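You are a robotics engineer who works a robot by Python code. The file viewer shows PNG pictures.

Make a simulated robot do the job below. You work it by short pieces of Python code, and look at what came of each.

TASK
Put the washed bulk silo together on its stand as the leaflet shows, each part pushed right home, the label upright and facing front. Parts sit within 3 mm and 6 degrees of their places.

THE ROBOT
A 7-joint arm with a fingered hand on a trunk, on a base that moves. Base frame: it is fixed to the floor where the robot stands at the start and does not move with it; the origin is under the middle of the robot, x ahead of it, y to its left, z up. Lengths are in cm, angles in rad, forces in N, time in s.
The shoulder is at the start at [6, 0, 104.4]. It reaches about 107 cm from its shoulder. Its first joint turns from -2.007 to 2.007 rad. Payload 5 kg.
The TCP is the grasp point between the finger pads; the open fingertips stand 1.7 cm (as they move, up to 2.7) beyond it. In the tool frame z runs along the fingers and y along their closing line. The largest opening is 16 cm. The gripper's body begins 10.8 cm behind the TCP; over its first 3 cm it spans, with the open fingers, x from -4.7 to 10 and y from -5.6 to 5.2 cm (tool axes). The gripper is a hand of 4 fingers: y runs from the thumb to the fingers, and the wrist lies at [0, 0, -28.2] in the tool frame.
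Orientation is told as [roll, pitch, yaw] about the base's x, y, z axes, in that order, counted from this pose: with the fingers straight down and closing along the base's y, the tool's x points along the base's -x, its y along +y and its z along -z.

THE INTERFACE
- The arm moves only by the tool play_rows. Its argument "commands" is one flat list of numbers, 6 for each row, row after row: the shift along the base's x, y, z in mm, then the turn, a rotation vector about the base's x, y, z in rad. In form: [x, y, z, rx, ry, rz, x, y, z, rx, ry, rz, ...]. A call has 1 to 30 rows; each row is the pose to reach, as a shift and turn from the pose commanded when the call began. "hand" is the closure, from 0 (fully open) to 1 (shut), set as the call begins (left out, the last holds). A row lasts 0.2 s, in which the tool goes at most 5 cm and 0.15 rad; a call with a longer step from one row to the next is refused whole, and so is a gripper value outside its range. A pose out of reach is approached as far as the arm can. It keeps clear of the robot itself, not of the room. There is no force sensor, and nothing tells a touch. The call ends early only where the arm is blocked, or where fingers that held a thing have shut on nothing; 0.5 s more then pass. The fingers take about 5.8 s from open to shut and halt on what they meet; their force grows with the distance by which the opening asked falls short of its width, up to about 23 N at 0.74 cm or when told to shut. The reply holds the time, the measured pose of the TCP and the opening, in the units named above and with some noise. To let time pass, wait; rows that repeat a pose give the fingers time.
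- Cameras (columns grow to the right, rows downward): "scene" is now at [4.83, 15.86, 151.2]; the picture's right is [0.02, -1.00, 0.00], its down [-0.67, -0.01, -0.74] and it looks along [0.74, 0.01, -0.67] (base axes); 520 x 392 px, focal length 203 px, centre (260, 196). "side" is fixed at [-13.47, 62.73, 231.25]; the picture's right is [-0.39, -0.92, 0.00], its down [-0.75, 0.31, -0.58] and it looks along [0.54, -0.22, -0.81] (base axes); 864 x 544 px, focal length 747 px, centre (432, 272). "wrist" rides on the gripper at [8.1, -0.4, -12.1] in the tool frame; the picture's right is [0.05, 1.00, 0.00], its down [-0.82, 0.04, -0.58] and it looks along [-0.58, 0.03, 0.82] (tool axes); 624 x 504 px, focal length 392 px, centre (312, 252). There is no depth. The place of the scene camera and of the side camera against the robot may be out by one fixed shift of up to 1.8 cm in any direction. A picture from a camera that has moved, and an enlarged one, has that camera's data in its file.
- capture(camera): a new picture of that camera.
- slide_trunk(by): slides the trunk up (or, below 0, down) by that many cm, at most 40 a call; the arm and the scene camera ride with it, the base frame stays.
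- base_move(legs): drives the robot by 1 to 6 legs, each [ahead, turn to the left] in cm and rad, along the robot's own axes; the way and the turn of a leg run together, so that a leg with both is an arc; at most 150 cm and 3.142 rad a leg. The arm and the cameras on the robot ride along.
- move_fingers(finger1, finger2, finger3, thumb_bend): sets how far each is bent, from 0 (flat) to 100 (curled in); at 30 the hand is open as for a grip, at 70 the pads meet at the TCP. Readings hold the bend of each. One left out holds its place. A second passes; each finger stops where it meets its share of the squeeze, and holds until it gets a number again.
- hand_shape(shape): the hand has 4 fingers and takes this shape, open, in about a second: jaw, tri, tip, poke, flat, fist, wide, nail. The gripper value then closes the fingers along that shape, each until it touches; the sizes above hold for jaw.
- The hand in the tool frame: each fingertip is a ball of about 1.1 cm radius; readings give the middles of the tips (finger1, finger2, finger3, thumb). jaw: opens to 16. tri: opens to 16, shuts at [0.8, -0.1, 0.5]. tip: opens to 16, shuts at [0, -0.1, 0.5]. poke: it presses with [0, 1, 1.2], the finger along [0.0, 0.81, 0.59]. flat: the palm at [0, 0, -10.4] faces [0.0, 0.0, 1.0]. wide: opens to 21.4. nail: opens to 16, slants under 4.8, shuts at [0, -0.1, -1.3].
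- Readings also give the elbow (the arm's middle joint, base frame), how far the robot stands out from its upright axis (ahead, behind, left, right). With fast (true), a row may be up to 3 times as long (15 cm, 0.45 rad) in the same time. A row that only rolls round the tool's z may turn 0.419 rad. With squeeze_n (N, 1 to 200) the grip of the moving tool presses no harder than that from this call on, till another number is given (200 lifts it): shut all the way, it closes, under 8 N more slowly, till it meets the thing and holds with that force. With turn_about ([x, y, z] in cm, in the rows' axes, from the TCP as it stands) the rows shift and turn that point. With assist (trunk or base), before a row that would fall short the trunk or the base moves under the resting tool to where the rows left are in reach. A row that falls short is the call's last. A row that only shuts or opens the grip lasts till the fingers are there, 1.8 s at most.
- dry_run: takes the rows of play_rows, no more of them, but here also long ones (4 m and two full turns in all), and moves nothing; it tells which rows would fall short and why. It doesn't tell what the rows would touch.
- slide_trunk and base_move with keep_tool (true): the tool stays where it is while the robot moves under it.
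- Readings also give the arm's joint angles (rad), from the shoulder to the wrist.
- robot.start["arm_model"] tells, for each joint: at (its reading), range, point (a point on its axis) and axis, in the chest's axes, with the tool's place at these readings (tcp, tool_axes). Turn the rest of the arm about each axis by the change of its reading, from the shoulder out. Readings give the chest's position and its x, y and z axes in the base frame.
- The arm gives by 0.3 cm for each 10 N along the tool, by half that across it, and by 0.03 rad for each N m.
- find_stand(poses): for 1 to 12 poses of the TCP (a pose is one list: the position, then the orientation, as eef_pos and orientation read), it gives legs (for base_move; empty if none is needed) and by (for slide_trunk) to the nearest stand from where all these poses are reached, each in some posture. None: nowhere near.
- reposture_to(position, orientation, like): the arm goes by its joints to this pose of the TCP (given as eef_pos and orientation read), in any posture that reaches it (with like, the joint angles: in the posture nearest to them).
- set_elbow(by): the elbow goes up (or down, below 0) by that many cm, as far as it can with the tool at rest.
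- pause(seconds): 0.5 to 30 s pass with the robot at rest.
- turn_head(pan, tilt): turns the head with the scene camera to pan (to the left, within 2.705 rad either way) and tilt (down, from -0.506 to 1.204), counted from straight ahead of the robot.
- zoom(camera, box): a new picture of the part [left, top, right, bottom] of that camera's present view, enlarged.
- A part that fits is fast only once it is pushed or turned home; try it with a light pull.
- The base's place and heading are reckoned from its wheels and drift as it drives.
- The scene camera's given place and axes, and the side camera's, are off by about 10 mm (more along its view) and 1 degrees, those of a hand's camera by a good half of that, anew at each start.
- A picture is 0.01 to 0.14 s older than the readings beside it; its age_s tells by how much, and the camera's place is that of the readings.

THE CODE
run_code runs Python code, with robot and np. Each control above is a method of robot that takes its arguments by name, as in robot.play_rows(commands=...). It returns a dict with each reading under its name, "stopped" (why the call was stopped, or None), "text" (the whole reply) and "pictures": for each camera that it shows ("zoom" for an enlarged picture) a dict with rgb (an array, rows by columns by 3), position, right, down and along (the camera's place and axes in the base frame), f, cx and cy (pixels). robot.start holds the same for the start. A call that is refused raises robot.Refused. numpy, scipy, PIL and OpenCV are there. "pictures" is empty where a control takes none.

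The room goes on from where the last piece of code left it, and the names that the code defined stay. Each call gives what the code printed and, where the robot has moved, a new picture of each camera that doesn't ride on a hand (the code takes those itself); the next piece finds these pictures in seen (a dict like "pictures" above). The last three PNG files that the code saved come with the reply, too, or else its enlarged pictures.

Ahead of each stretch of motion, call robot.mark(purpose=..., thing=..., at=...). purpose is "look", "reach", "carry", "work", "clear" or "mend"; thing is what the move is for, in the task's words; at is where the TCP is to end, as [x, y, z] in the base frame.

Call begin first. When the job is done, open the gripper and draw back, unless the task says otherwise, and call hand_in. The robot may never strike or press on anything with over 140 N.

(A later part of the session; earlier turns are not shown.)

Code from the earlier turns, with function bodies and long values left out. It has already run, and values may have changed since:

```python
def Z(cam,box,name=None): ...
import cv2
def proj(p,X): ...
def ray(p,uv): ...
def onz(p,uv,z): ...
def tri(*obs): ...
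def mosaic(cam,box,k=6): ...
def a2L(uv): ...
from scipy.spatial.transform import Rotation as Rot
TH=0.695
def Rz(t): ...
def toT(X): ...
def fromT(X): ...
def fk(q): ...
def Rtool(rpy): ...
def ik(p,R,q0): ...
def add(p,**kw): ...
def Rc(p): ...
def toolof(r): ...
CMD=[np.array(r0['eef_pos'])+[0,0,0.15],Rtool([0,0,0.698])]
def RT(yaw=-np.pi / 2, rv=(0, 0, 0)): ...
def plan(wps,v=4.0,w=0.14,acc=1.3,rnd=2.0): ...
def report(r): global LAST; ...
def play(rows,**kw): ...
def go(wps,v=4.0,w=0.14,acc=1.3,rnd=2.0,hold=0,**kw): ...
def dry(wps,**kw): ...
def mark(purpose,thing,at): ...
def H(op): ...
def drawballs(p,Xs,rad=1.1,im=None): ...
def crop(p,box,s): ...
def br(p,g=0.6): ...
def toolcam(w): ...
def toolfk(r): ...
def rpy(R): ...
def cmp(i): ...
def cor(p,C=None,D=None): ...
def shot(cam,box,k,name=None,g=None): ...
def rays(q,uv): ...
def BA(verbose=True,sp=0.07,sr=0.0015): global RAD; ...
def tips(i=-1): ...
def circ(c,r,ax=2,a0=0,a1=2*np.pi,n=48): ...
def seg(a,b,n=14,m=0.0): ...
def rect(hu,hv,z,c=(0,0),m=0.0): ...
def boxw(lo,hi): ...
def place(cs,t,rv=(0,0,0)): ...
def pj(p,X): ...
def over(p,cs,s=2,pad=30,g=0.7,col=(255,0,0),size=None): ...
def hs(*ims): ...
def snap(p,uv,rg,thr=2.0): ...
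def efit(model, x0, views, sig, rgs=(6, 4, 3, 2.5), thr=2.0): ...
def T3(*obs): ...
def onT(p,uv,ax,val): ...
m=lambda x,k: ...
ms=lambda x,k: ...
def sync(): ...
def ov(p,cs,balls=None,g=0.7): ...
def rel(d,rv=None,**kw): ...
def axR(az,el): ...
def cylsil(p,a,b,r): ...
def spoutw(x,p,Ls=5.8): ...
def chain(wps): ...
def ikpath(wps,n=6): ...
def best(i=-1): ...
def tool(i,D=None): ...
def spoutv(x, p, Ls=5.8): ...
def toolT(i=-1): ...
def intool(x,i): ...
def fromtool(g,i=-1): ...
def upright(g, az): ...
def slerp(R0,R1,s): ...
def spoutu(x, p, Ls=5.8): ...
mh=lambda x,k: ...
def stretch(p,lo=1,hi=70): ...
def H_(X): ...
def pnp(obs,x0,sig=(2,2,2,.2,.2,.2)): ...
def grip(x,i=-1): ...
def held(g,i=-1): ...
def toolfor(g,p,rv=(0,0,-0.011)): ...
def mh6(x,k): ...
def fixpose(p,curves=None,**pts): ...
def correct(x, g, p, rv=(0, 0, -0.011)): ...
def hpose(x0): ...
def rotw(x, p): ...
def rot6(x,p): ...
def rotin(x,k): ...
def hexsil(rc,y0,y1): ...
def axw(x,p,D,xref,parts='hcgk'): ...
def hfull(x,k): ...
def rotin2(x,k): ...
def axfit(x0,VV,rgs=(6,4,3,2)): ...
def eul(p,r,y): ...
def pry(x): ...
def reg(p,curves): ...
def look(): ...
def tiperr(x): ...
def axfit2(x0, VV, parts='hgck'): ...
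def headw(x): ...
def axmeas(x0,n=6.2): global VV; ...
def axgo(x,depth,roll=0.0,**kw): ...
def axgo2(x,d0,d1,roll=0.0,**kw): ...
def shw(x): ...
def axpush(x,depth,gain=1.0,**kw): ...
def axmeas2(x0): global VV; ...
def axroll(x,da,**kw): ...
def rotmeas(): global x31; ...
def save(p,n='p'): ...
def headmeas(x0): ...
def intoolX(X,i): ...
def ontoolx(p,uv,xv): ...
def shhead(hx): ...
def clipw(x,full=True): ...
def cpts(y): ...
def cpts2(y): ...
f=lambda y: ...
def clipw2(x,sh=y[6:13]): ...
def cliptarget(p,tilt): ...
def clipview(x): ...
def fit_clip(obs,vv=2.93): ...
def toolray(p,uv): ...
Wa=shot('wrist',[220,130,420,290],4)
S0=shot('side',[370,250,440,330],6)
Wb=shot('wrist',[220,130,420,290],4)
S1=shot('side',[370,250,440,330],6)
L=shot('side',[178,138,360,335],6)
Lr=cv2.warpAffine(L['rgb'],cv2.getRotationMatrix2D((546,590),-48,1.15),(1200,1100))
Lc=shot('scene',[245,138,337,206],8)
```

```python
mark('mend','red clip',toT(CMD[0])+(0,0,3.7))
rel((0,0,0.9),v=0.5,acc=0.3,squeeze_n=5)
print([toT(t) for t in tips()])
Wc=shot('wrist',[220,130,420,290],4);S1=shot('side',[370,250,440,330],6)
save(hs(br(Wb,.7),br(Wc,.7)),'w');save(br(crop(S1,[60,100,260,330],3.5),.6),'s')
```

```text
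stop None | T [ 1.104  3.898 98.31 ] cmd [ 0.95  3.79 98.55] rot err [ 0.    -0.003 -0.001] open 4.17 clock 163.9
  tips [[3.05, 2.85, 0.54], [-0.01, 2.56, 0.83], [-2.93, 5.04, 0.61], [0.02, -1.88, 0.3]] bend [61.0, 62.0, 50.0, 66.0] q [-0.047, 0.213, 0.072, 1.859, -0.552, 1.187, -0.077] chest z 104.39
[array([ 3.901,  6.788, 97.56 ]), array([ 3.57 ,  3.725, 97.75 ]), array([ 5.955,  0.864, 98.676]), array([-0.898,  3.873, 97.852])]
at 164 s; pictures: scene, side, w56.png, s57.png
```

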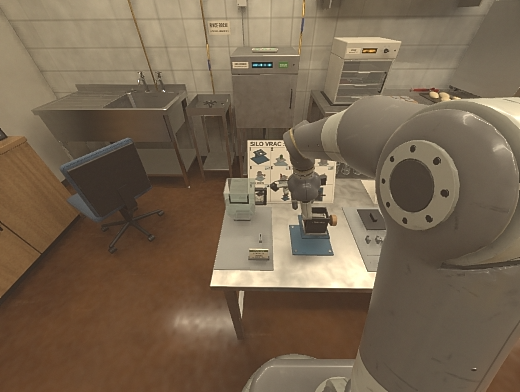

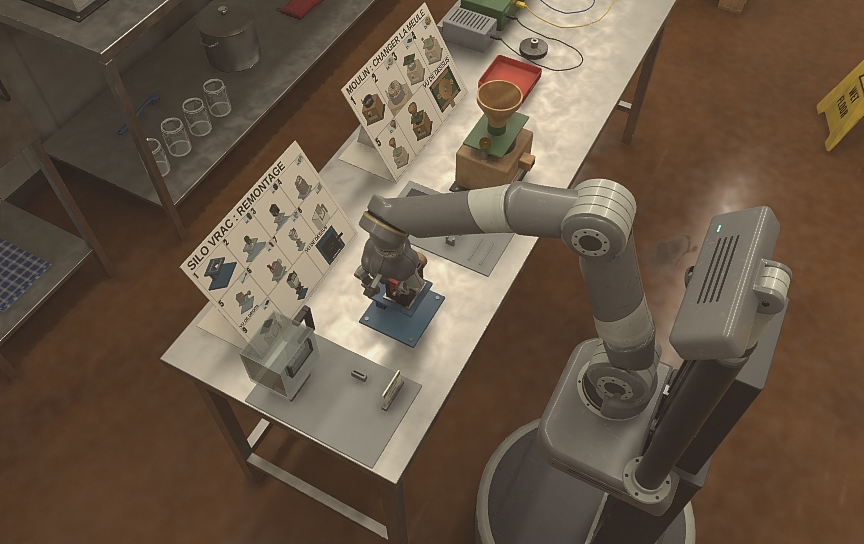

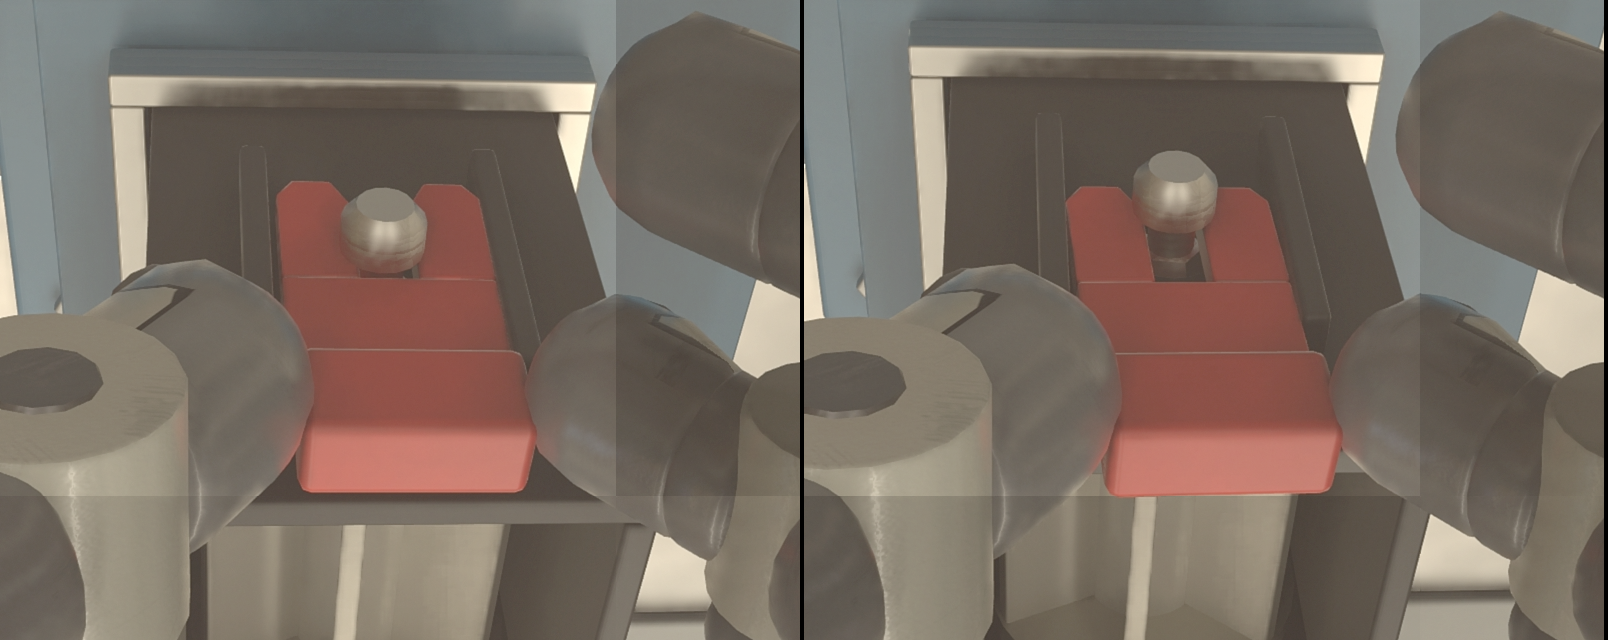

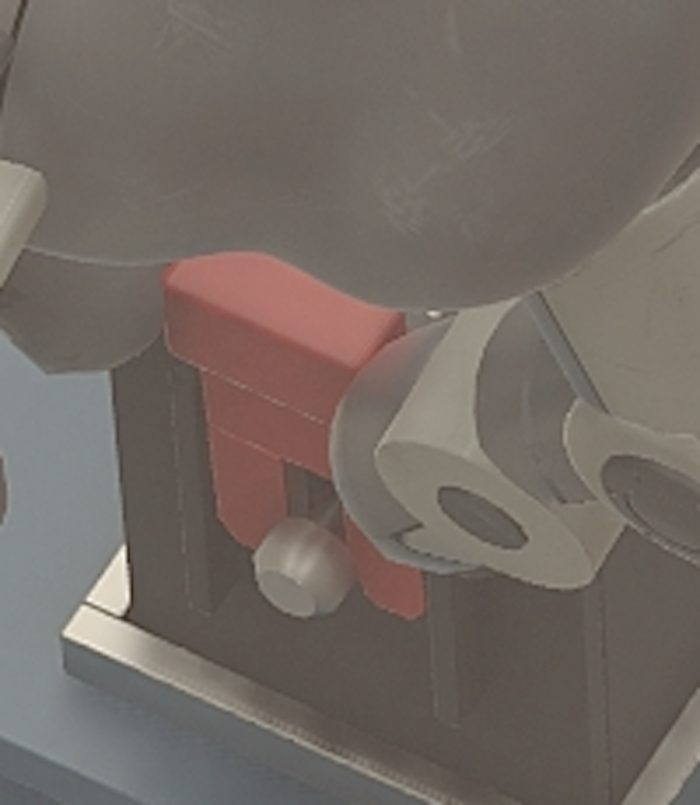

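```python
rel((-0.1,0.02,1.6),v=0.8,acc=0.4)
print([toT(t) for t in tips()])
Wd=shot('wrist',[220,110,420,290],4);S1=shot('side',[370,250,440,330],6)
save(hs(br(Wc,.7),br(Wd,.7)),'w');save(br(crop(S1,[60,100,260,330],3.5),.6),'s')
```

```text
stop None | T [  0.956   3.814 100.08 ] cmd [  0.85   3.81 100.15] rot err [-0.001  0.001  0.001] open 4.13 clock 165.1
  tips [[3.05, 2.85, 0.54], [-0.01, 2.56, 0.83], [-2.93, 5.04, 0.61], [-0.06, -1.77, 0.32]] bend [61.0, 62.0, 50.0, 67.0] q [-0.045, 0.192, 0.07, 1.838, -0.559, 1.232, -0.106] chest z 104.39
[array([ 3.83 ,  6.664, 99.327]), array([ 3.503,  3.6  , 99.517]), array([  5.89 ,   0.742, 100.442]), array([-0.856,  3.661, 99.624])]
at 165 s; pictures: scene, side, w58.png, s59.png
```

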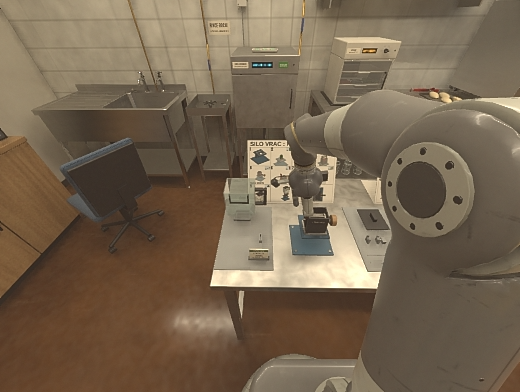

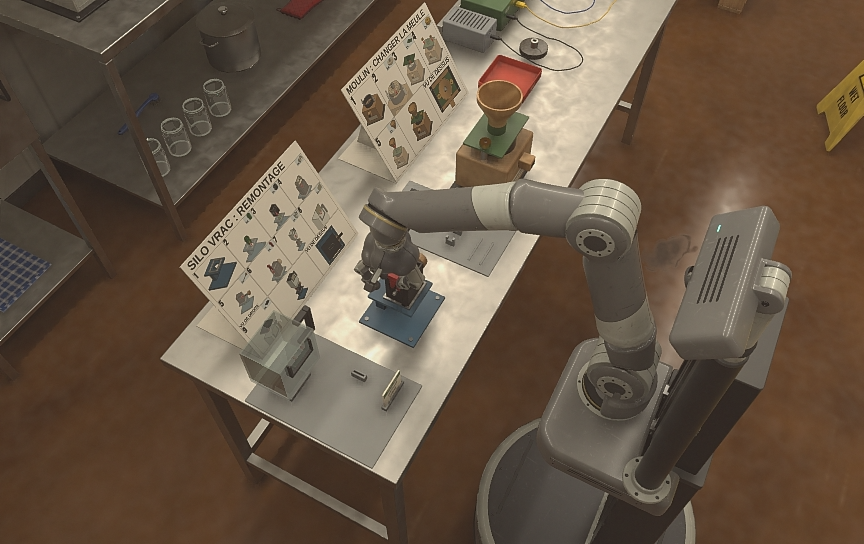

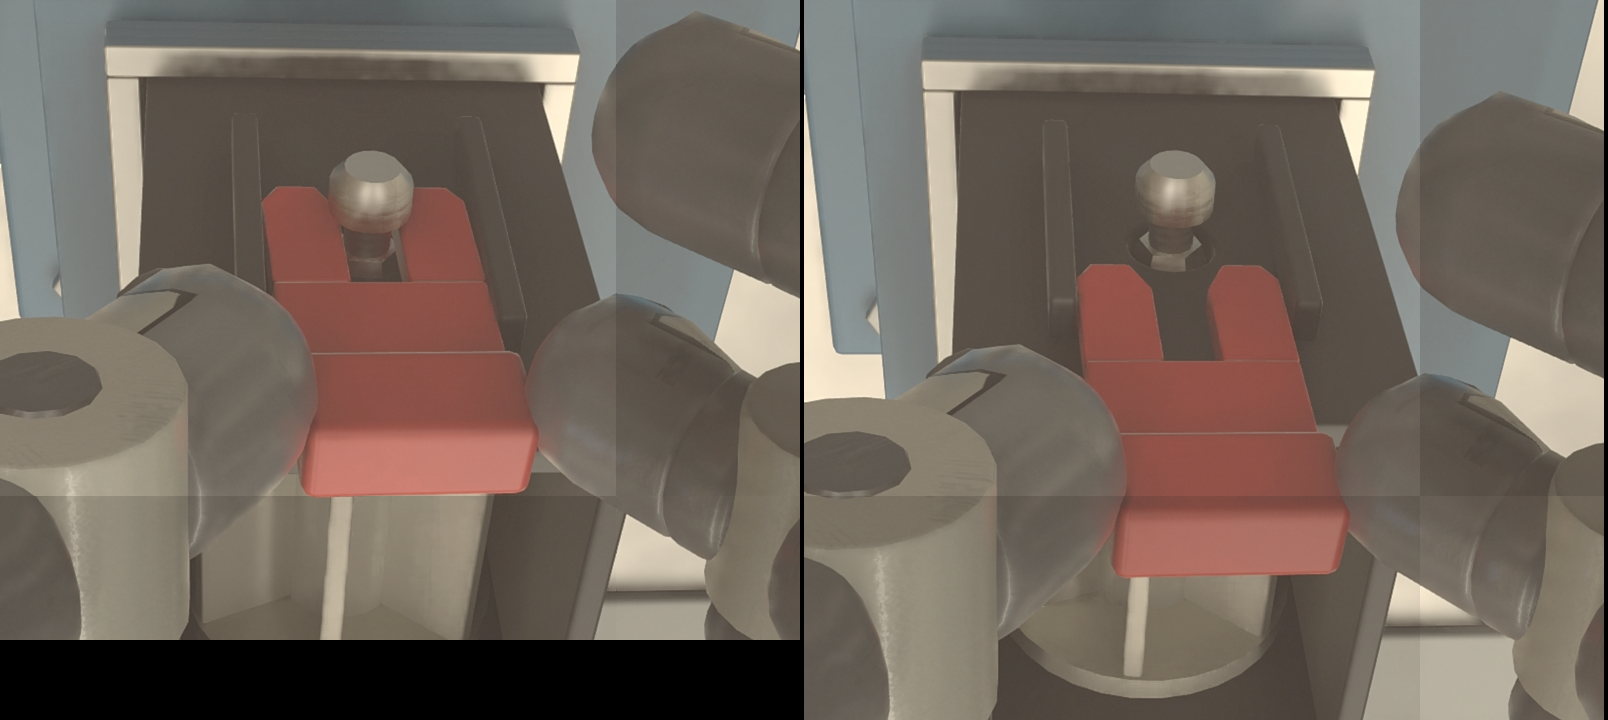

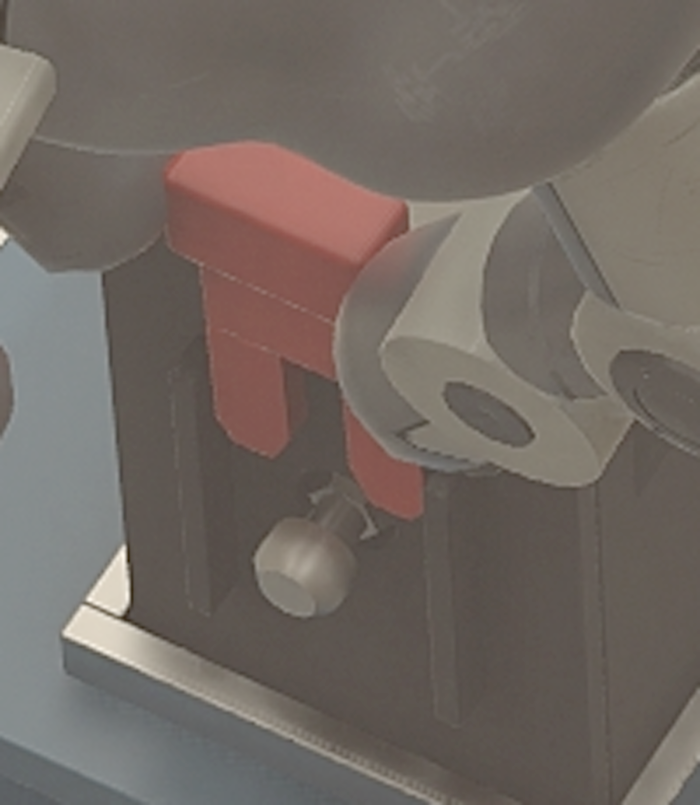

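```python
c0=toT(CMD[0]);R1=Rot.from_rotvec(Rz(TH)@np.array([0,-0.025,0])).as_matrix()@CMD[1]
go([(c0+(-0.08,0.08,1.5),R1)],v=0.8,acc=0.5)
rel((0,0.02,-2.4),v=0.8,acc=0.4)
print([toT(t) for t in tips()])
Wd=shot('wrist',[220,110,420,290],4);Wc=shot('wrist',[260,125,360,209],6);q=crop(Wc,[0,0,600,504],1.6)
C=shot('scene',[285,165,365,250],8)
save(br(q,.7),'w');save(hs(br(Wd,.7),br(crop(C,[100,300,260,520],3.2),.6)),'s')
```

```text
stop None | T [  0.949   3.884 101.5  ] cmd [  0.77   3.89 101.65] rot err [ 0.001  0.003 -0.001] open 4.11 clock 166.3
  tips [[3.05, 2.85, 0.54], [-0.01, 2.56, 0.83], [-2.93, 5.04, 0.61], [-0.06, -1.77, 0.32]] bend [61.0, 62.0, 50.0, 67.0] q [-0.047, 0.166, 0.072, 1.834, -0.564, 1.25, -0.112] chest z 104.39
stop None | T [ 0.761  4.002 99.09 ] cmd [ 0.77  3.91 99.25] rot err [ 0.001  0.005 -0.001] open 4.11 clock 167.8
  tips [[3.05, 2.85, 0.54], [0.06, 2.69, 0.79], [-2.93, 5.04, 0.61], [-0.06, -1.77, 0.32]] bend [61.0, 62.0, 50.0, 67.0] q [-0.051, 0.187, 0.072, 1.873, -0.55, 1.18, -0.07] chest z 104.39
[array([ 3.646,  6.922, 98.43 ]), array([ 3.439,  3.933, 98.655]), array([ 5.68 ,  0.998, 99.582]), array([-1.047,  3.923, 98.638])]
at 168 s; pictures: scene, side, w60.png, s61.png
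```

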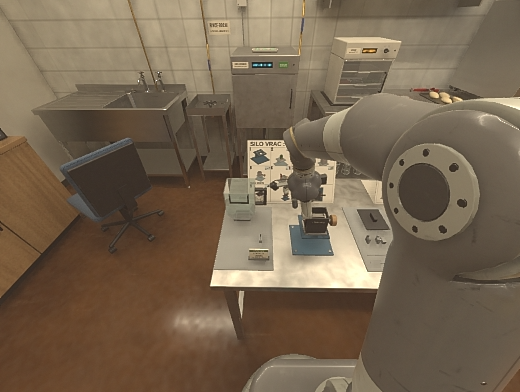

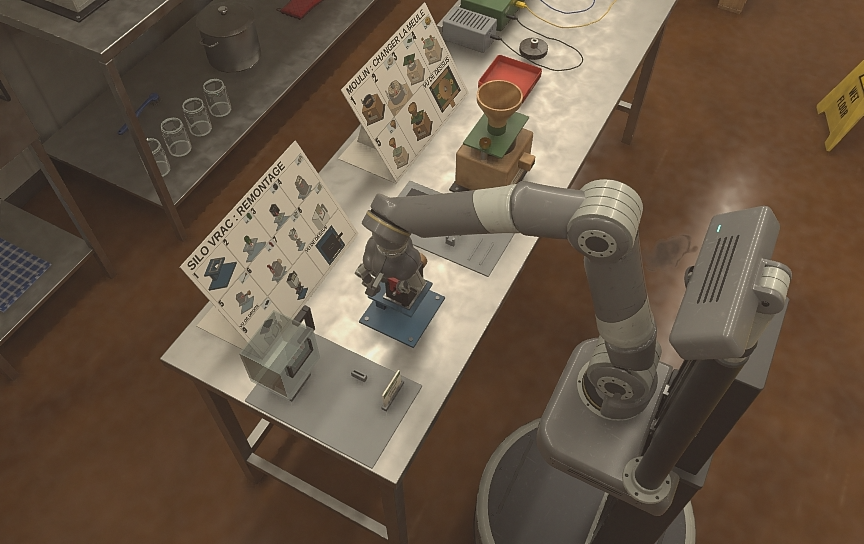

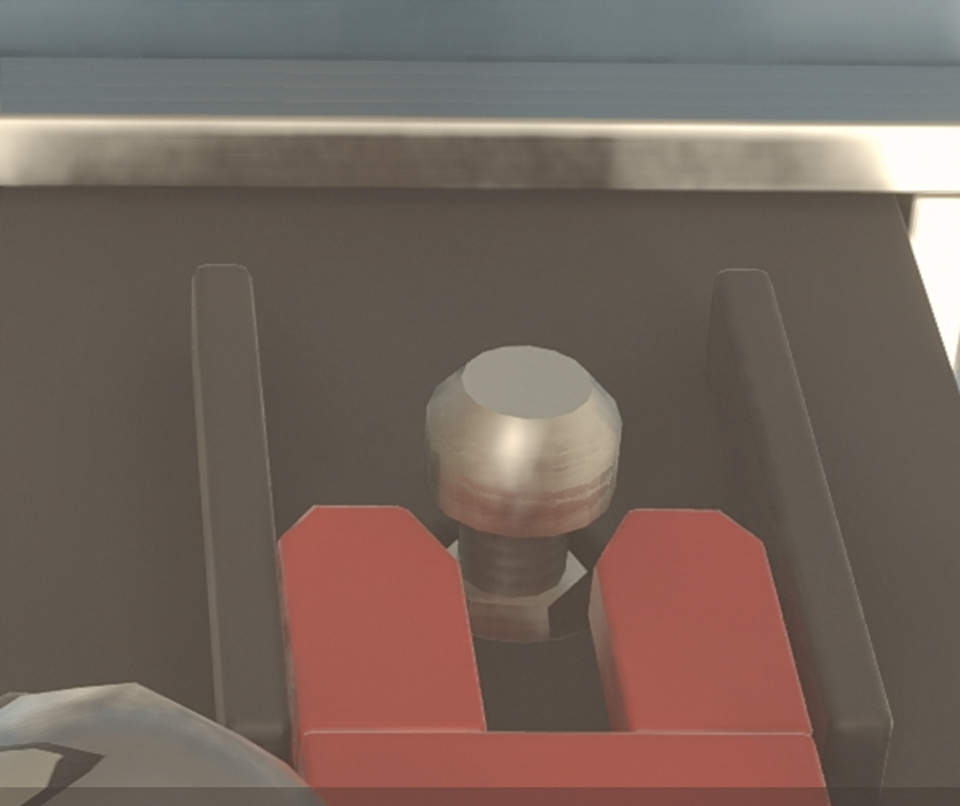

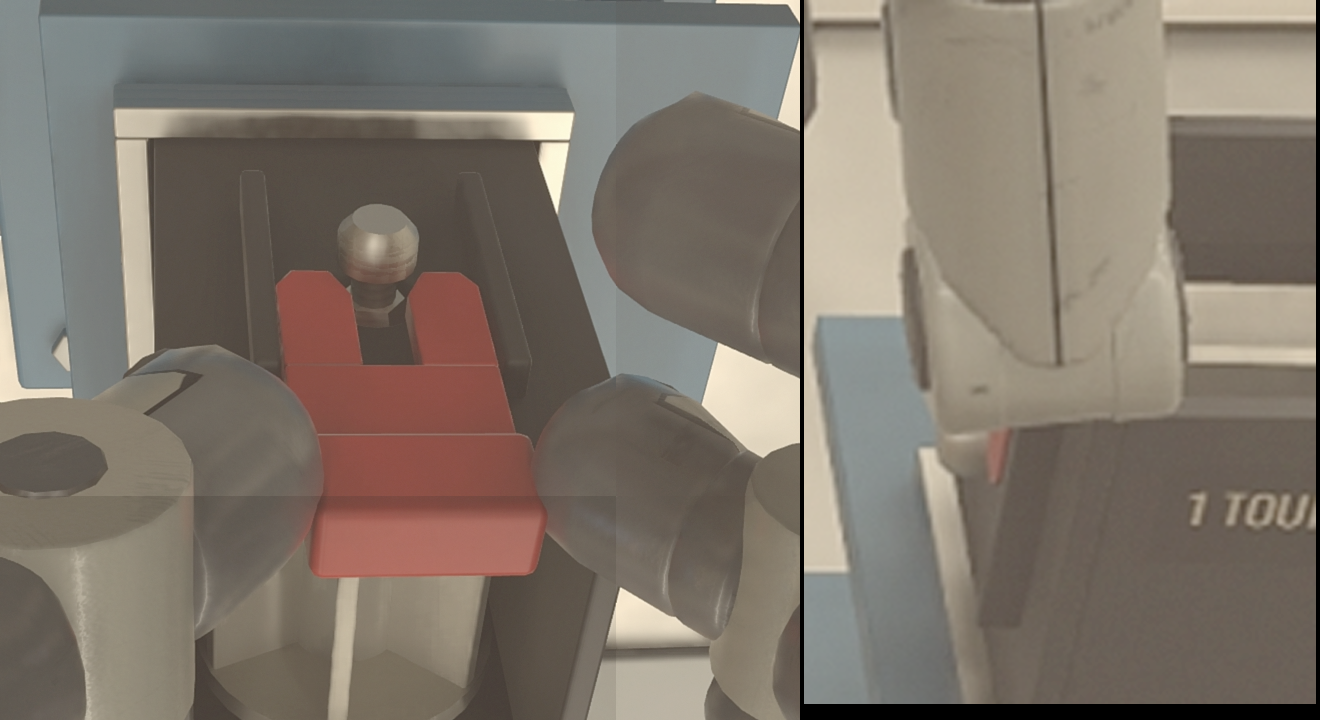

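```python
print('head inner',onT(q,(520,538),2,94.087),'hex end',onT(q,(515,606),2,93.587+.37),onT(q,(587,571),2,93.587+.05))
zt=91.97+toolT()[0][2]-toolT(Wa['i'])[0][2];print(zt,toolT()[0],toolT(Wa['i'])[0],toolT(Wa['i']+2)[0])
print('tips',onT(q,(405,507),2,zt),onT(q,(632,509),2,zt));print('ch',onT(q,(459,561),2,zt+.5),onT(q,(596,566),2,zt+.5),'slot',onT(q,(550,733),2,zt+1.942))
print('at home: head',onT(Wa,(386,290),2,94.087),'slot',onT(Wa,(386,282),2,91.97+1.942),'tip',onT(Wa,(380,188),2,91.97))
```

```text
head inner [ 1.181  3.155 94.087] hex end [ 1.196  2.621 93.957] [ 1.63   2.621 93.637]
93.78163895377635 [ 0.679  4.023 99.139] [ 0.803  3.866 97.327] [ 0.947  3.89  98.325]
tips [ 0.588  3.155 93.782] [ 1.826  3.123 93.782]
ch [ 0.836  3.148 94.282] [ 1.572  3.103 94.282] slot [ 1.17   3.099 95.724]
at home: head [ 1.176  3.011 94.087] slot [ 1.193  2.998 93.912] tip [ 1.283  3.04  91.97 ]
at 168 s; pictures: none, as the robot has not moved
```

```python
mark('work','red clip',toT(CMD[0])+(0.03,-0.06,-2.25))
c0=toT(CMD[0])
go([c0+(0.03,-0.06,-0.25),c0+(0.05,-0.06,-1.0)],v=0.4,acc=0.25,rnd=0.1)
Wd=shot('wrist',[220,130,420,290],4);save(br(Wd,.7),'w');print([toT(t) for t in tips()])
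```

```text
stop None | T [ 0.782  3.777 98.13 ] cmd [ 0.82  3.85 98.25] rot err [ 0.001  0.005 -0.001] open 4.06 clock 169.1
  tips [[3.05, 2.85, 0.54], [0.06, 2.69, 0.79], [-2.93, 5.04, 0.61], [-0.06, -1.77, 0.32]] bend [61.0, 62.0, 50.0, 67.0] q [-0.049, 0.195, 0.07, 1.887, -0.545, 1.15, -0.056] chest z 104.39
[array([ 3.668,  6.731, 97.473]), array([ 3.46 ,  3.742, 97.7  ]), array([ 5.697,  0.806, 98.631]), array([-1.027,  3.734, 97.679])]
at 169 s; pictures: scene, side, w62.png
```

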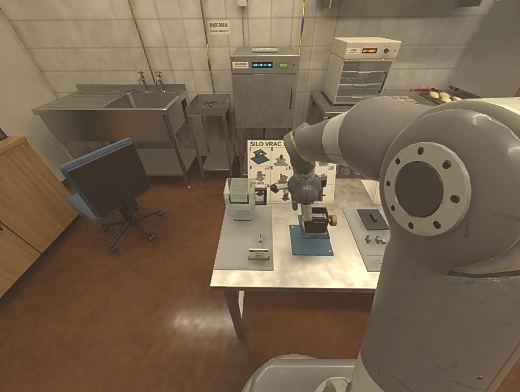

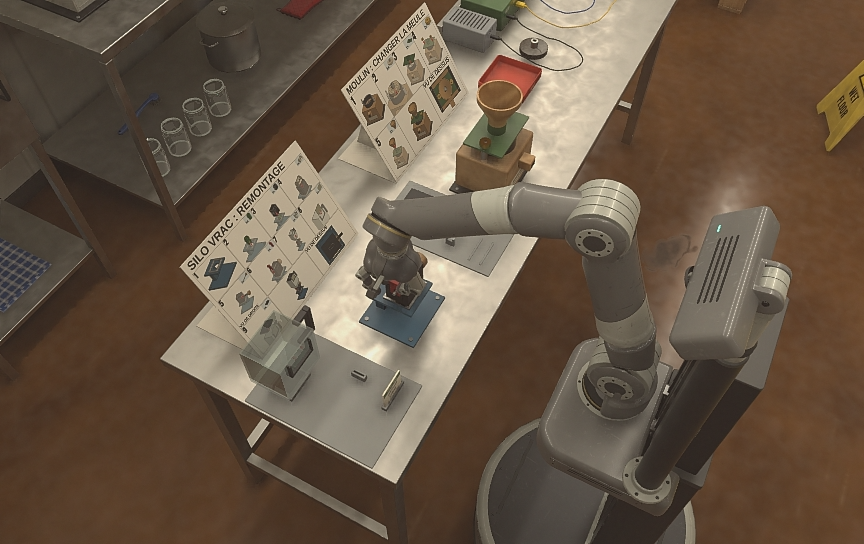

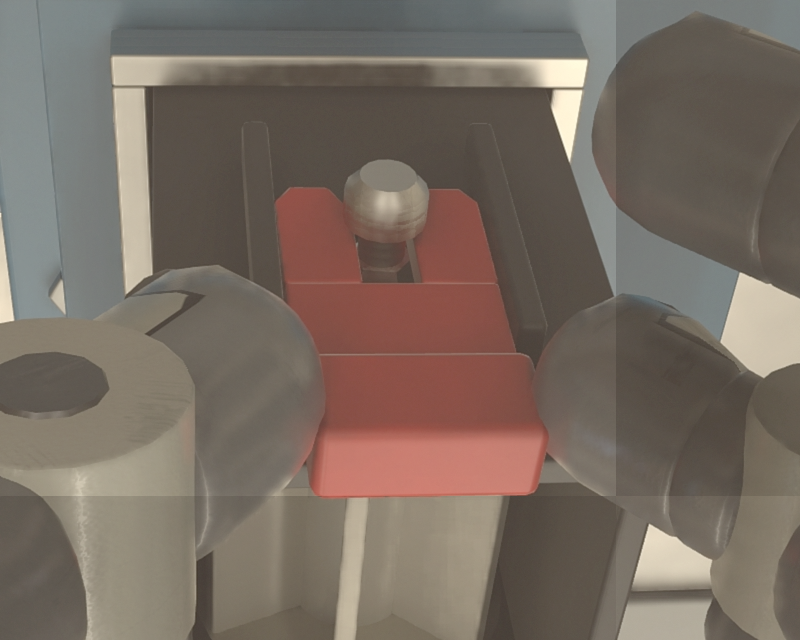

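```python
rel((0.02,0.0,-1.3),v=0.35,acc=0.25,hold=1,squeeze_n=8)
We=shot('wrist',[220,130,420,290],4);S0=shot('side',[370,250,440,330],6);save(hs(br(Wa,.7),br(We,.7)),'w');print([toT(t) for t in tips()])
```

```text
stop None | T [ 0.775  3.925 97.03 ] cmd [ 0.84  3.85 96.95] rot err [ 0.001  0.005 -0.001] open 4.17 clock 170.9
  tips [[3.05, 2.85, 0.54], [-0.03, 2.57, 0.66], [-2.93, 5.04, 0.61], [0.01, -1.91, 0.23]] bend [61.0, 62.0, 50.0, 66.0] q [-0.049, 0.211, 0.07, 1.901, -0.539, 1.119, -0.038] chest z 104.39
[array([ 3.703,  6.802, 96.311]), array([ 3.361,  3.746, 96.664]), array([ 5.738,  0.877, 97.462]), array([-1.137,  3.887, 96.58 ])]
at 171 s; pictures: scene, side, w63.png
```

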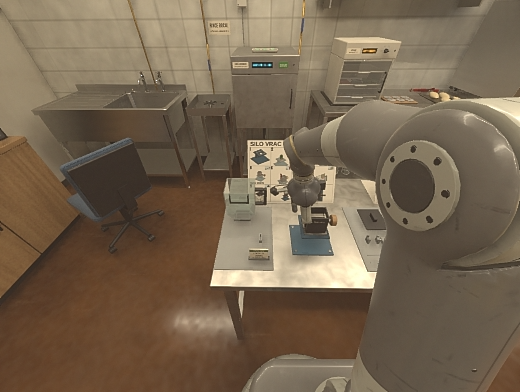

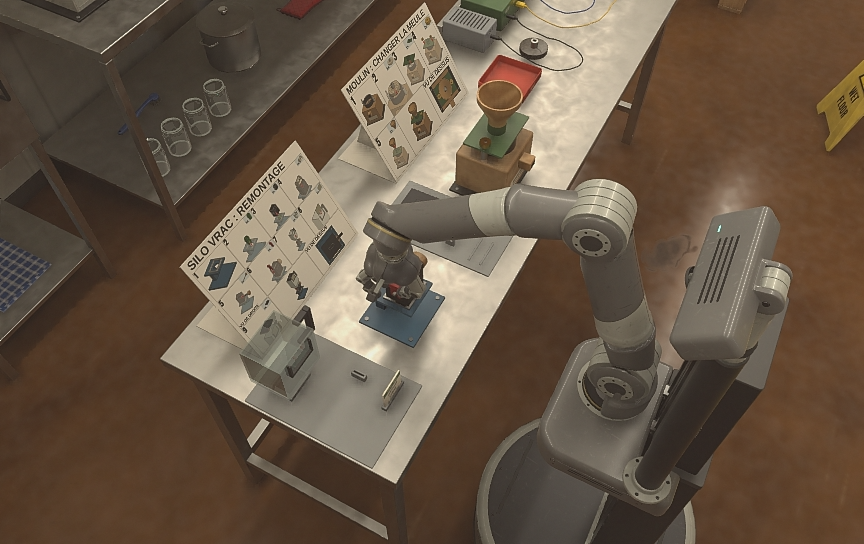

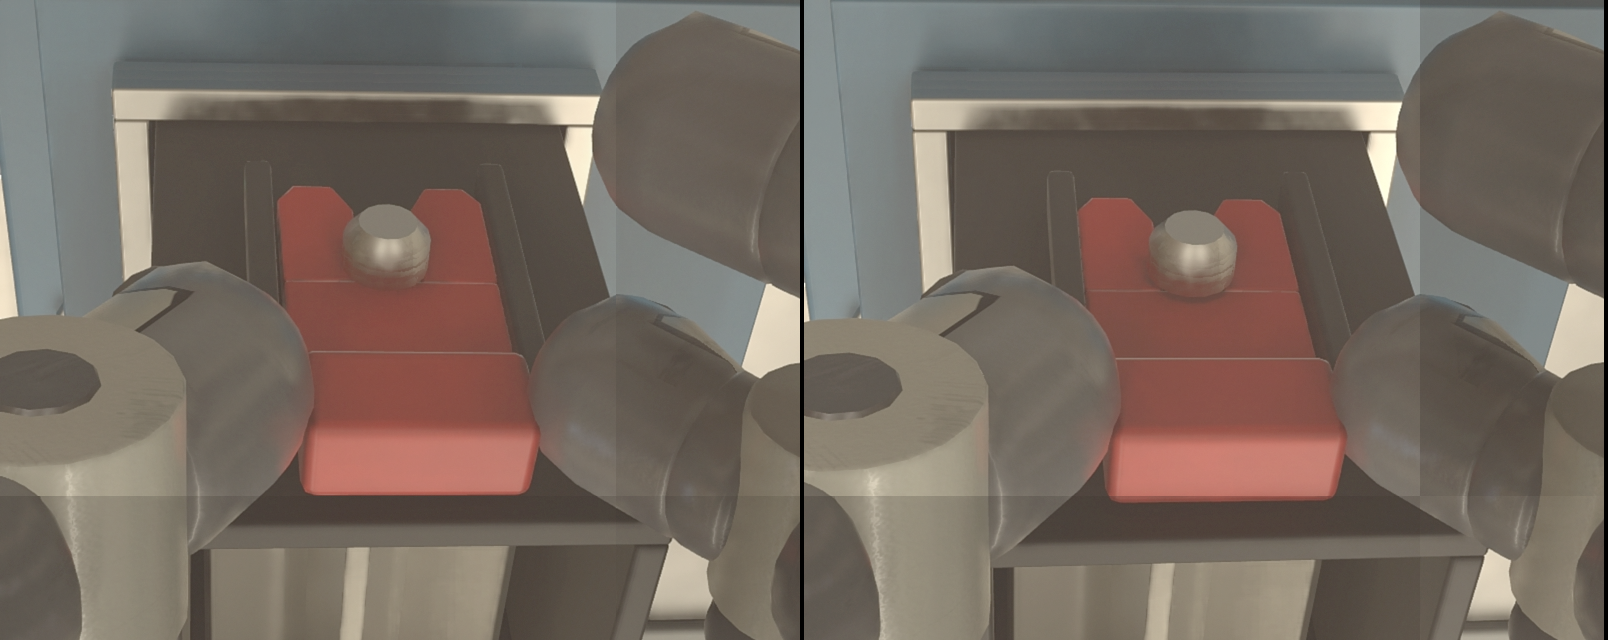

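```python
rel((0,0,0.7),v=0.3,acc=0.25,squeeze_n=5)
Wf=shot('wrist',[220,130,420,290],4);S1=shot('side',[370,250,440,330],6);save(hs(br(We,.7),br(Wf,.7)),'w');print([toT(t) for t in tips()])
save(hs(br(crop(S0,[60,120,260,330],3.5),.6),br(crop(S1,[60,120,260,330],3.5),.6)),'s')
```

```text
stop None | T [ 0.839  3.846 97.4  ] cmd [ 0.84  3.85 97.65] rot err [-0.     0.004 -0.001] open 4.17 clock 172.0
  tips [[3.05, 2.85, 0.54], [-0.04, 2.58, 0.78], [-2.93, 5.04, 0.61], [-0.02, -1.83, 0.32]] bend [61.0, 62.0, 50.0, 67.0] q [-0.051, 0.204, 0.07, 1.894, -0.541, 1.133, -0.045] chest z 104.39
[array([ 3.74 ,  6.794, 96.807]), array([ 3.42 ,  3.708, 97.046]), array([ 5.773,  0.869, 97.96 ]), array([-1.012,  3.834, 96.998])]
at 172 s; pictures: scene, side, w64.png, s65.png
```

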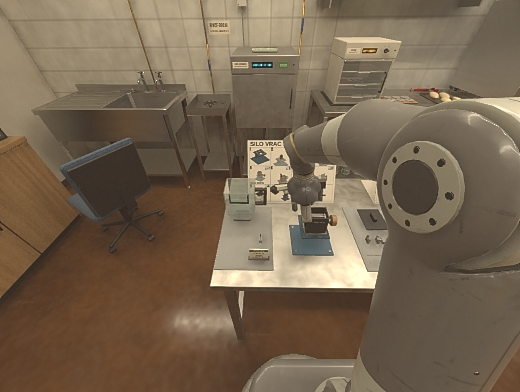

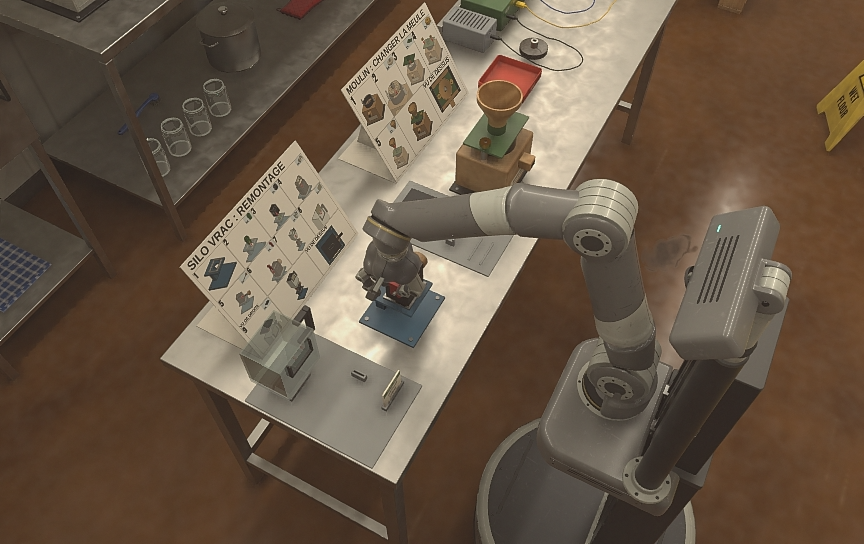

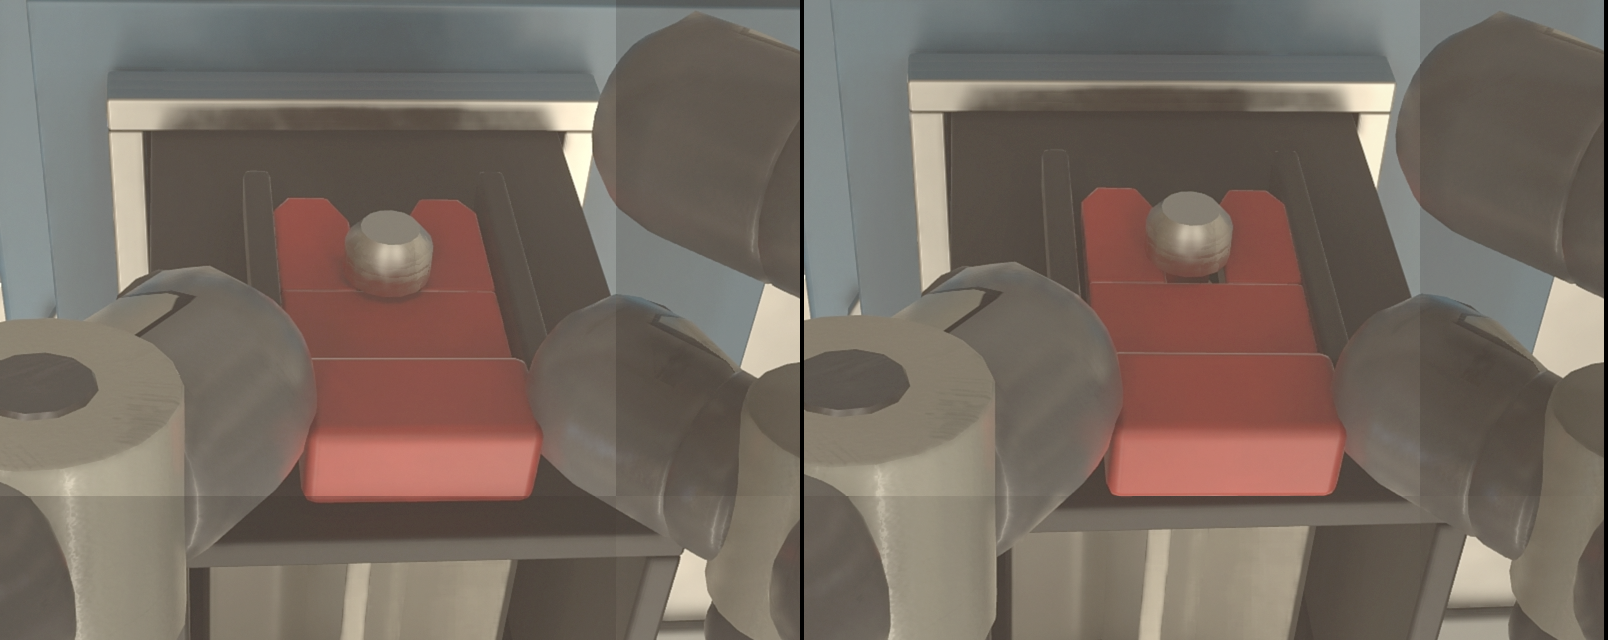

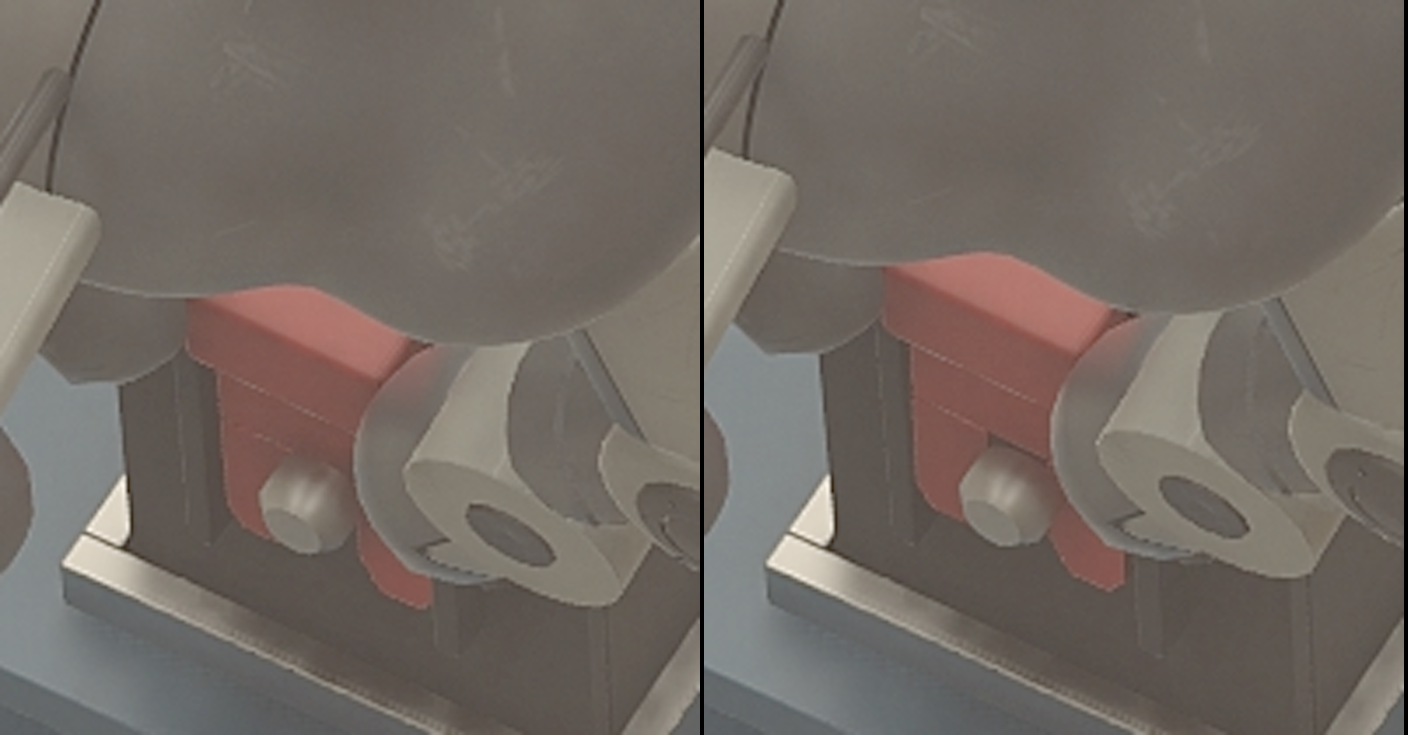

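```python
rel((0,0,-0.4),v=0.4,acc=0.3)
report(robot.move_fingers(finger2=58,thumb_bend=64))
S0=shot('side',[370,250,440,330],6)
f2=toT(tips()[1]);c0=toT(CMD[0]);d=np.array([1.3,3.88,98.55])-f2;print(f2,d)
mark('work','red clip',c0+d+(0,0,-1.0))
go([c0+(-0.2,0.1,1.8),c0+d+(0,0,0.3),c0+d],v=1.2,acc=0.6,rnd=0.5,squeeze_n=200)
print([toT(t) for t in tips()])
Wg=shot('wrist',[270,125,450,285],4);S1=shot('side',[370,250,440,330],6)
save(ov(Wg,[],balls=[1]),'w');save(hs(br(crop(S0,[60,120,260,330],3.5),.6),br(crop(S1,[60,120,260,330],3.5),.6)),'s')
```

```text
stop None | T [ 0.771  3.967 97.16 ] cmd [ 0.84  3.85 97.25] rot err [ 0.001  0.004 -0.001] open 4.14 clock 172.9
  tips [[3.05, 2.85, 0.54], [-0.04, 2.58, 0.78], [-2.93, 5.04, 0.61], [-0.02, -1.83, 0.32]] bend [61.0, 62.0, 50.0, 67.0] q [-0.051, 0.209, 0.07, 1.897, -0.541, 1.124, -0.04] chest z 104.39
stop None | T [ 0.81   3.779 97.07 ] cmd [ 0.84  3.85 97.25] rot err [ 0.001  0.004 -0.001] open 4.89 clock 174.1
  tips [[3.05, 2.85, 0.54], [0.06, 3.38, 0.85], [-2.93, 5.04, 0.61], [-0.05, -2.74, 0.47]] bend [61.0, 58.0, 50.0, 63.0] q [-0.051, 0.209, 0.07, 1.899, -0.539, 1.121, -0.04] chest z 104.39
[ 4.215  3.761 96.665] [-2.915  0.119  1.885]
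stop None | T [-2.239  4.121 99.1  ] cmd [-2.075  3.969 99.135] rot err [ 0.001  0.003 -0.001] open 4.6 clock 176.0
  tips [[3.05, 2.85, 0.54], [-0.01, 3.63, 0.68], [-2.93, 5.04, 0.61], [0.03, -2.4, 0.39]] bend [61.0, 57.0, 50.0, 64.0] q [-0.054, 0.119, 0.073, 1.963, -0.541, 1.154, -0.051] chest z 104.39
[array([ 0.714,  6.933, 98.329]), array([ 1.425,  3.886, 98.781]), array([ 2.743,  1.008, 99.486]), array([-4.597,  4.018, 98.379])]
at 176 s; pictures: scene, side, w66.png, s67.png
```

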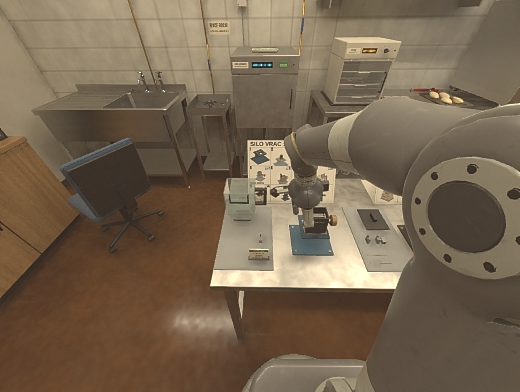

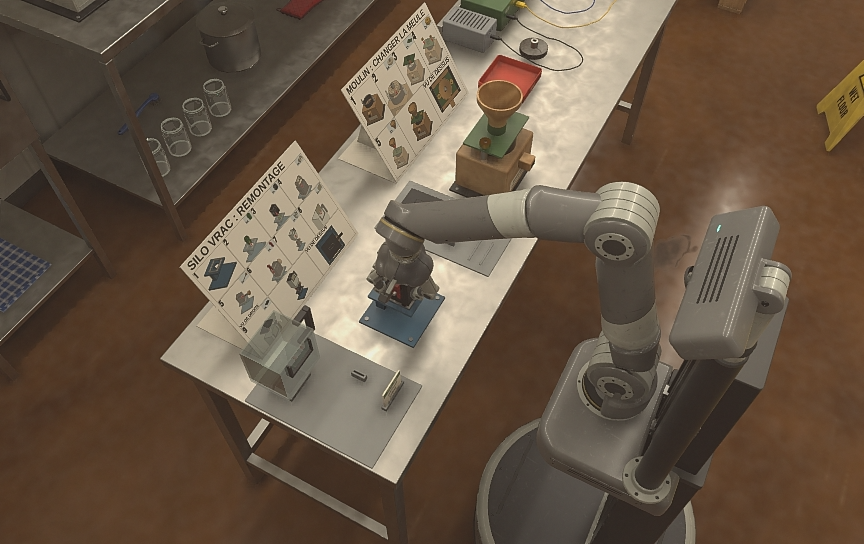

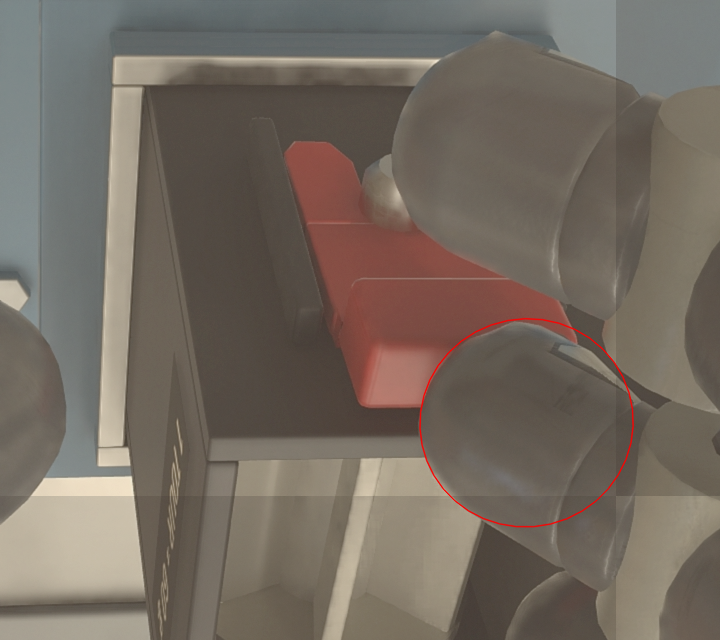

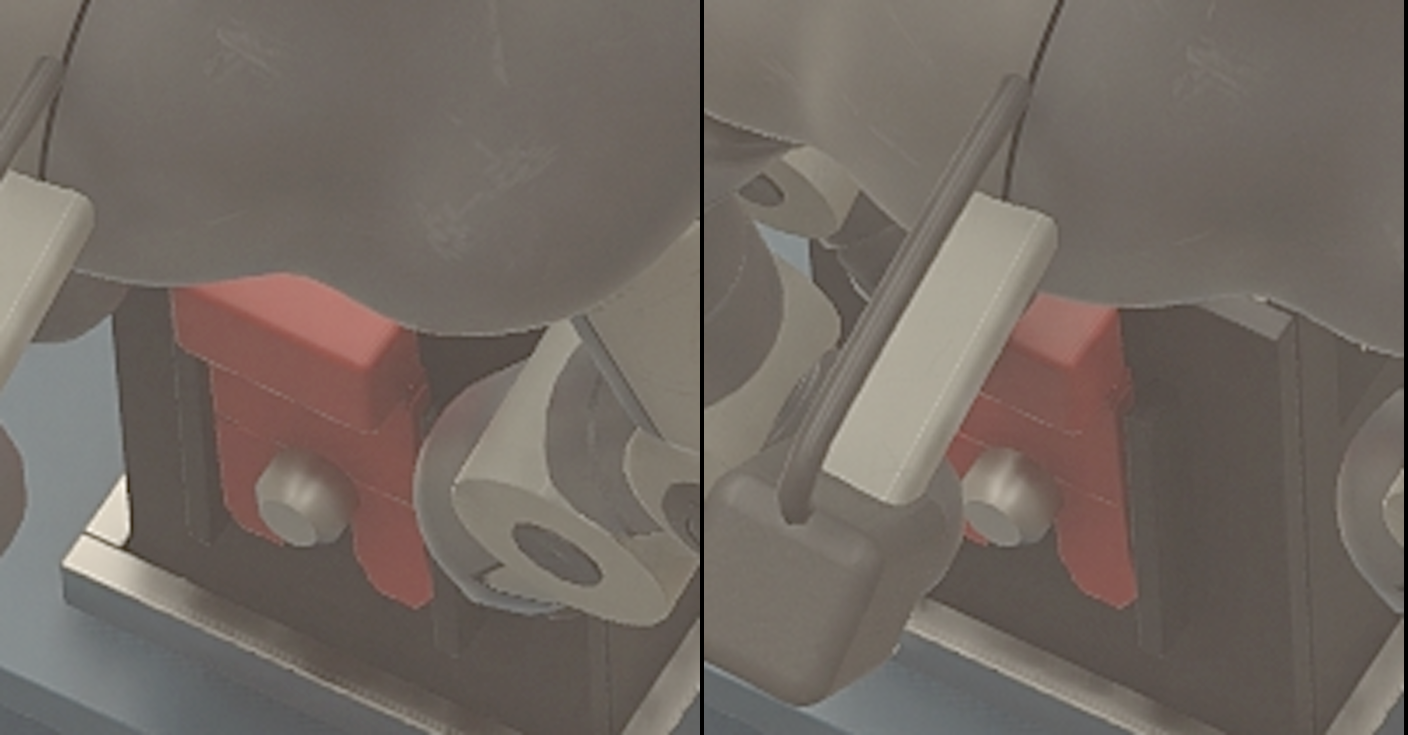

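```python
rel((-0.2,-0.06,-1.3),v=0.35,acc=0.25,hold=1)
print([toT(t) for t in tips()])
Wh=shot('wrist',[270,125,450,285],4);S2=shot('side',[370,250,440,330],6)
save(hs(br(Wg,.7),br(Wh,.7)),'w');save(hs(br(crop(S1,[60,120,260,330],3.5),.6),br(crop(S2,[60,120,260,330],3.5),.6)),'s');cmp(-1)
```

```text
stop None | T [-2.056  3.981 98.4  ] cmd [-2.275  3.909 97.835] rot err [-0.002 -0.015  0.004] open 4.6 clock 177.8
  tips [[3.05, 2.85, 0.54], [-0.01, 3.43, 0.63], [-2.93, 5.04, 0.61], [0.03, -2.4, 0.39]] bend [61.0, 58.0, 50.0, 64.0] q [-0.054, 0.115, 0.073, 1.986, -0.532, 1.107, -0.031] chest z 104.4
[array([ 0.794,  6.916, 97.804]), array([ 1.307,  3.881, 98.292]), array([ 2.829,  1.   , 99.   ]), array([-4.503,  3.976, 97.753])]
-1 read [-2.056  3.981 98.4  ] [0.134, -0.165, -1.596]
-1 cam  [-2.212  3.977 98.464] [0.1337, -0.1645, -1.5956]
-1 fk   [-2.172  4.039 98.409] [0.1335, -0.1624, -1.5947]
[33.13, -2.09, 104.4] [[0.7665, 0.6423, 0.0007], [-0.6423, 0.7665, -0.0002], [-0.0006, -0.0002, 1.0]]
at 178 s; pictures: scene, side, w68.png, s69.png
```

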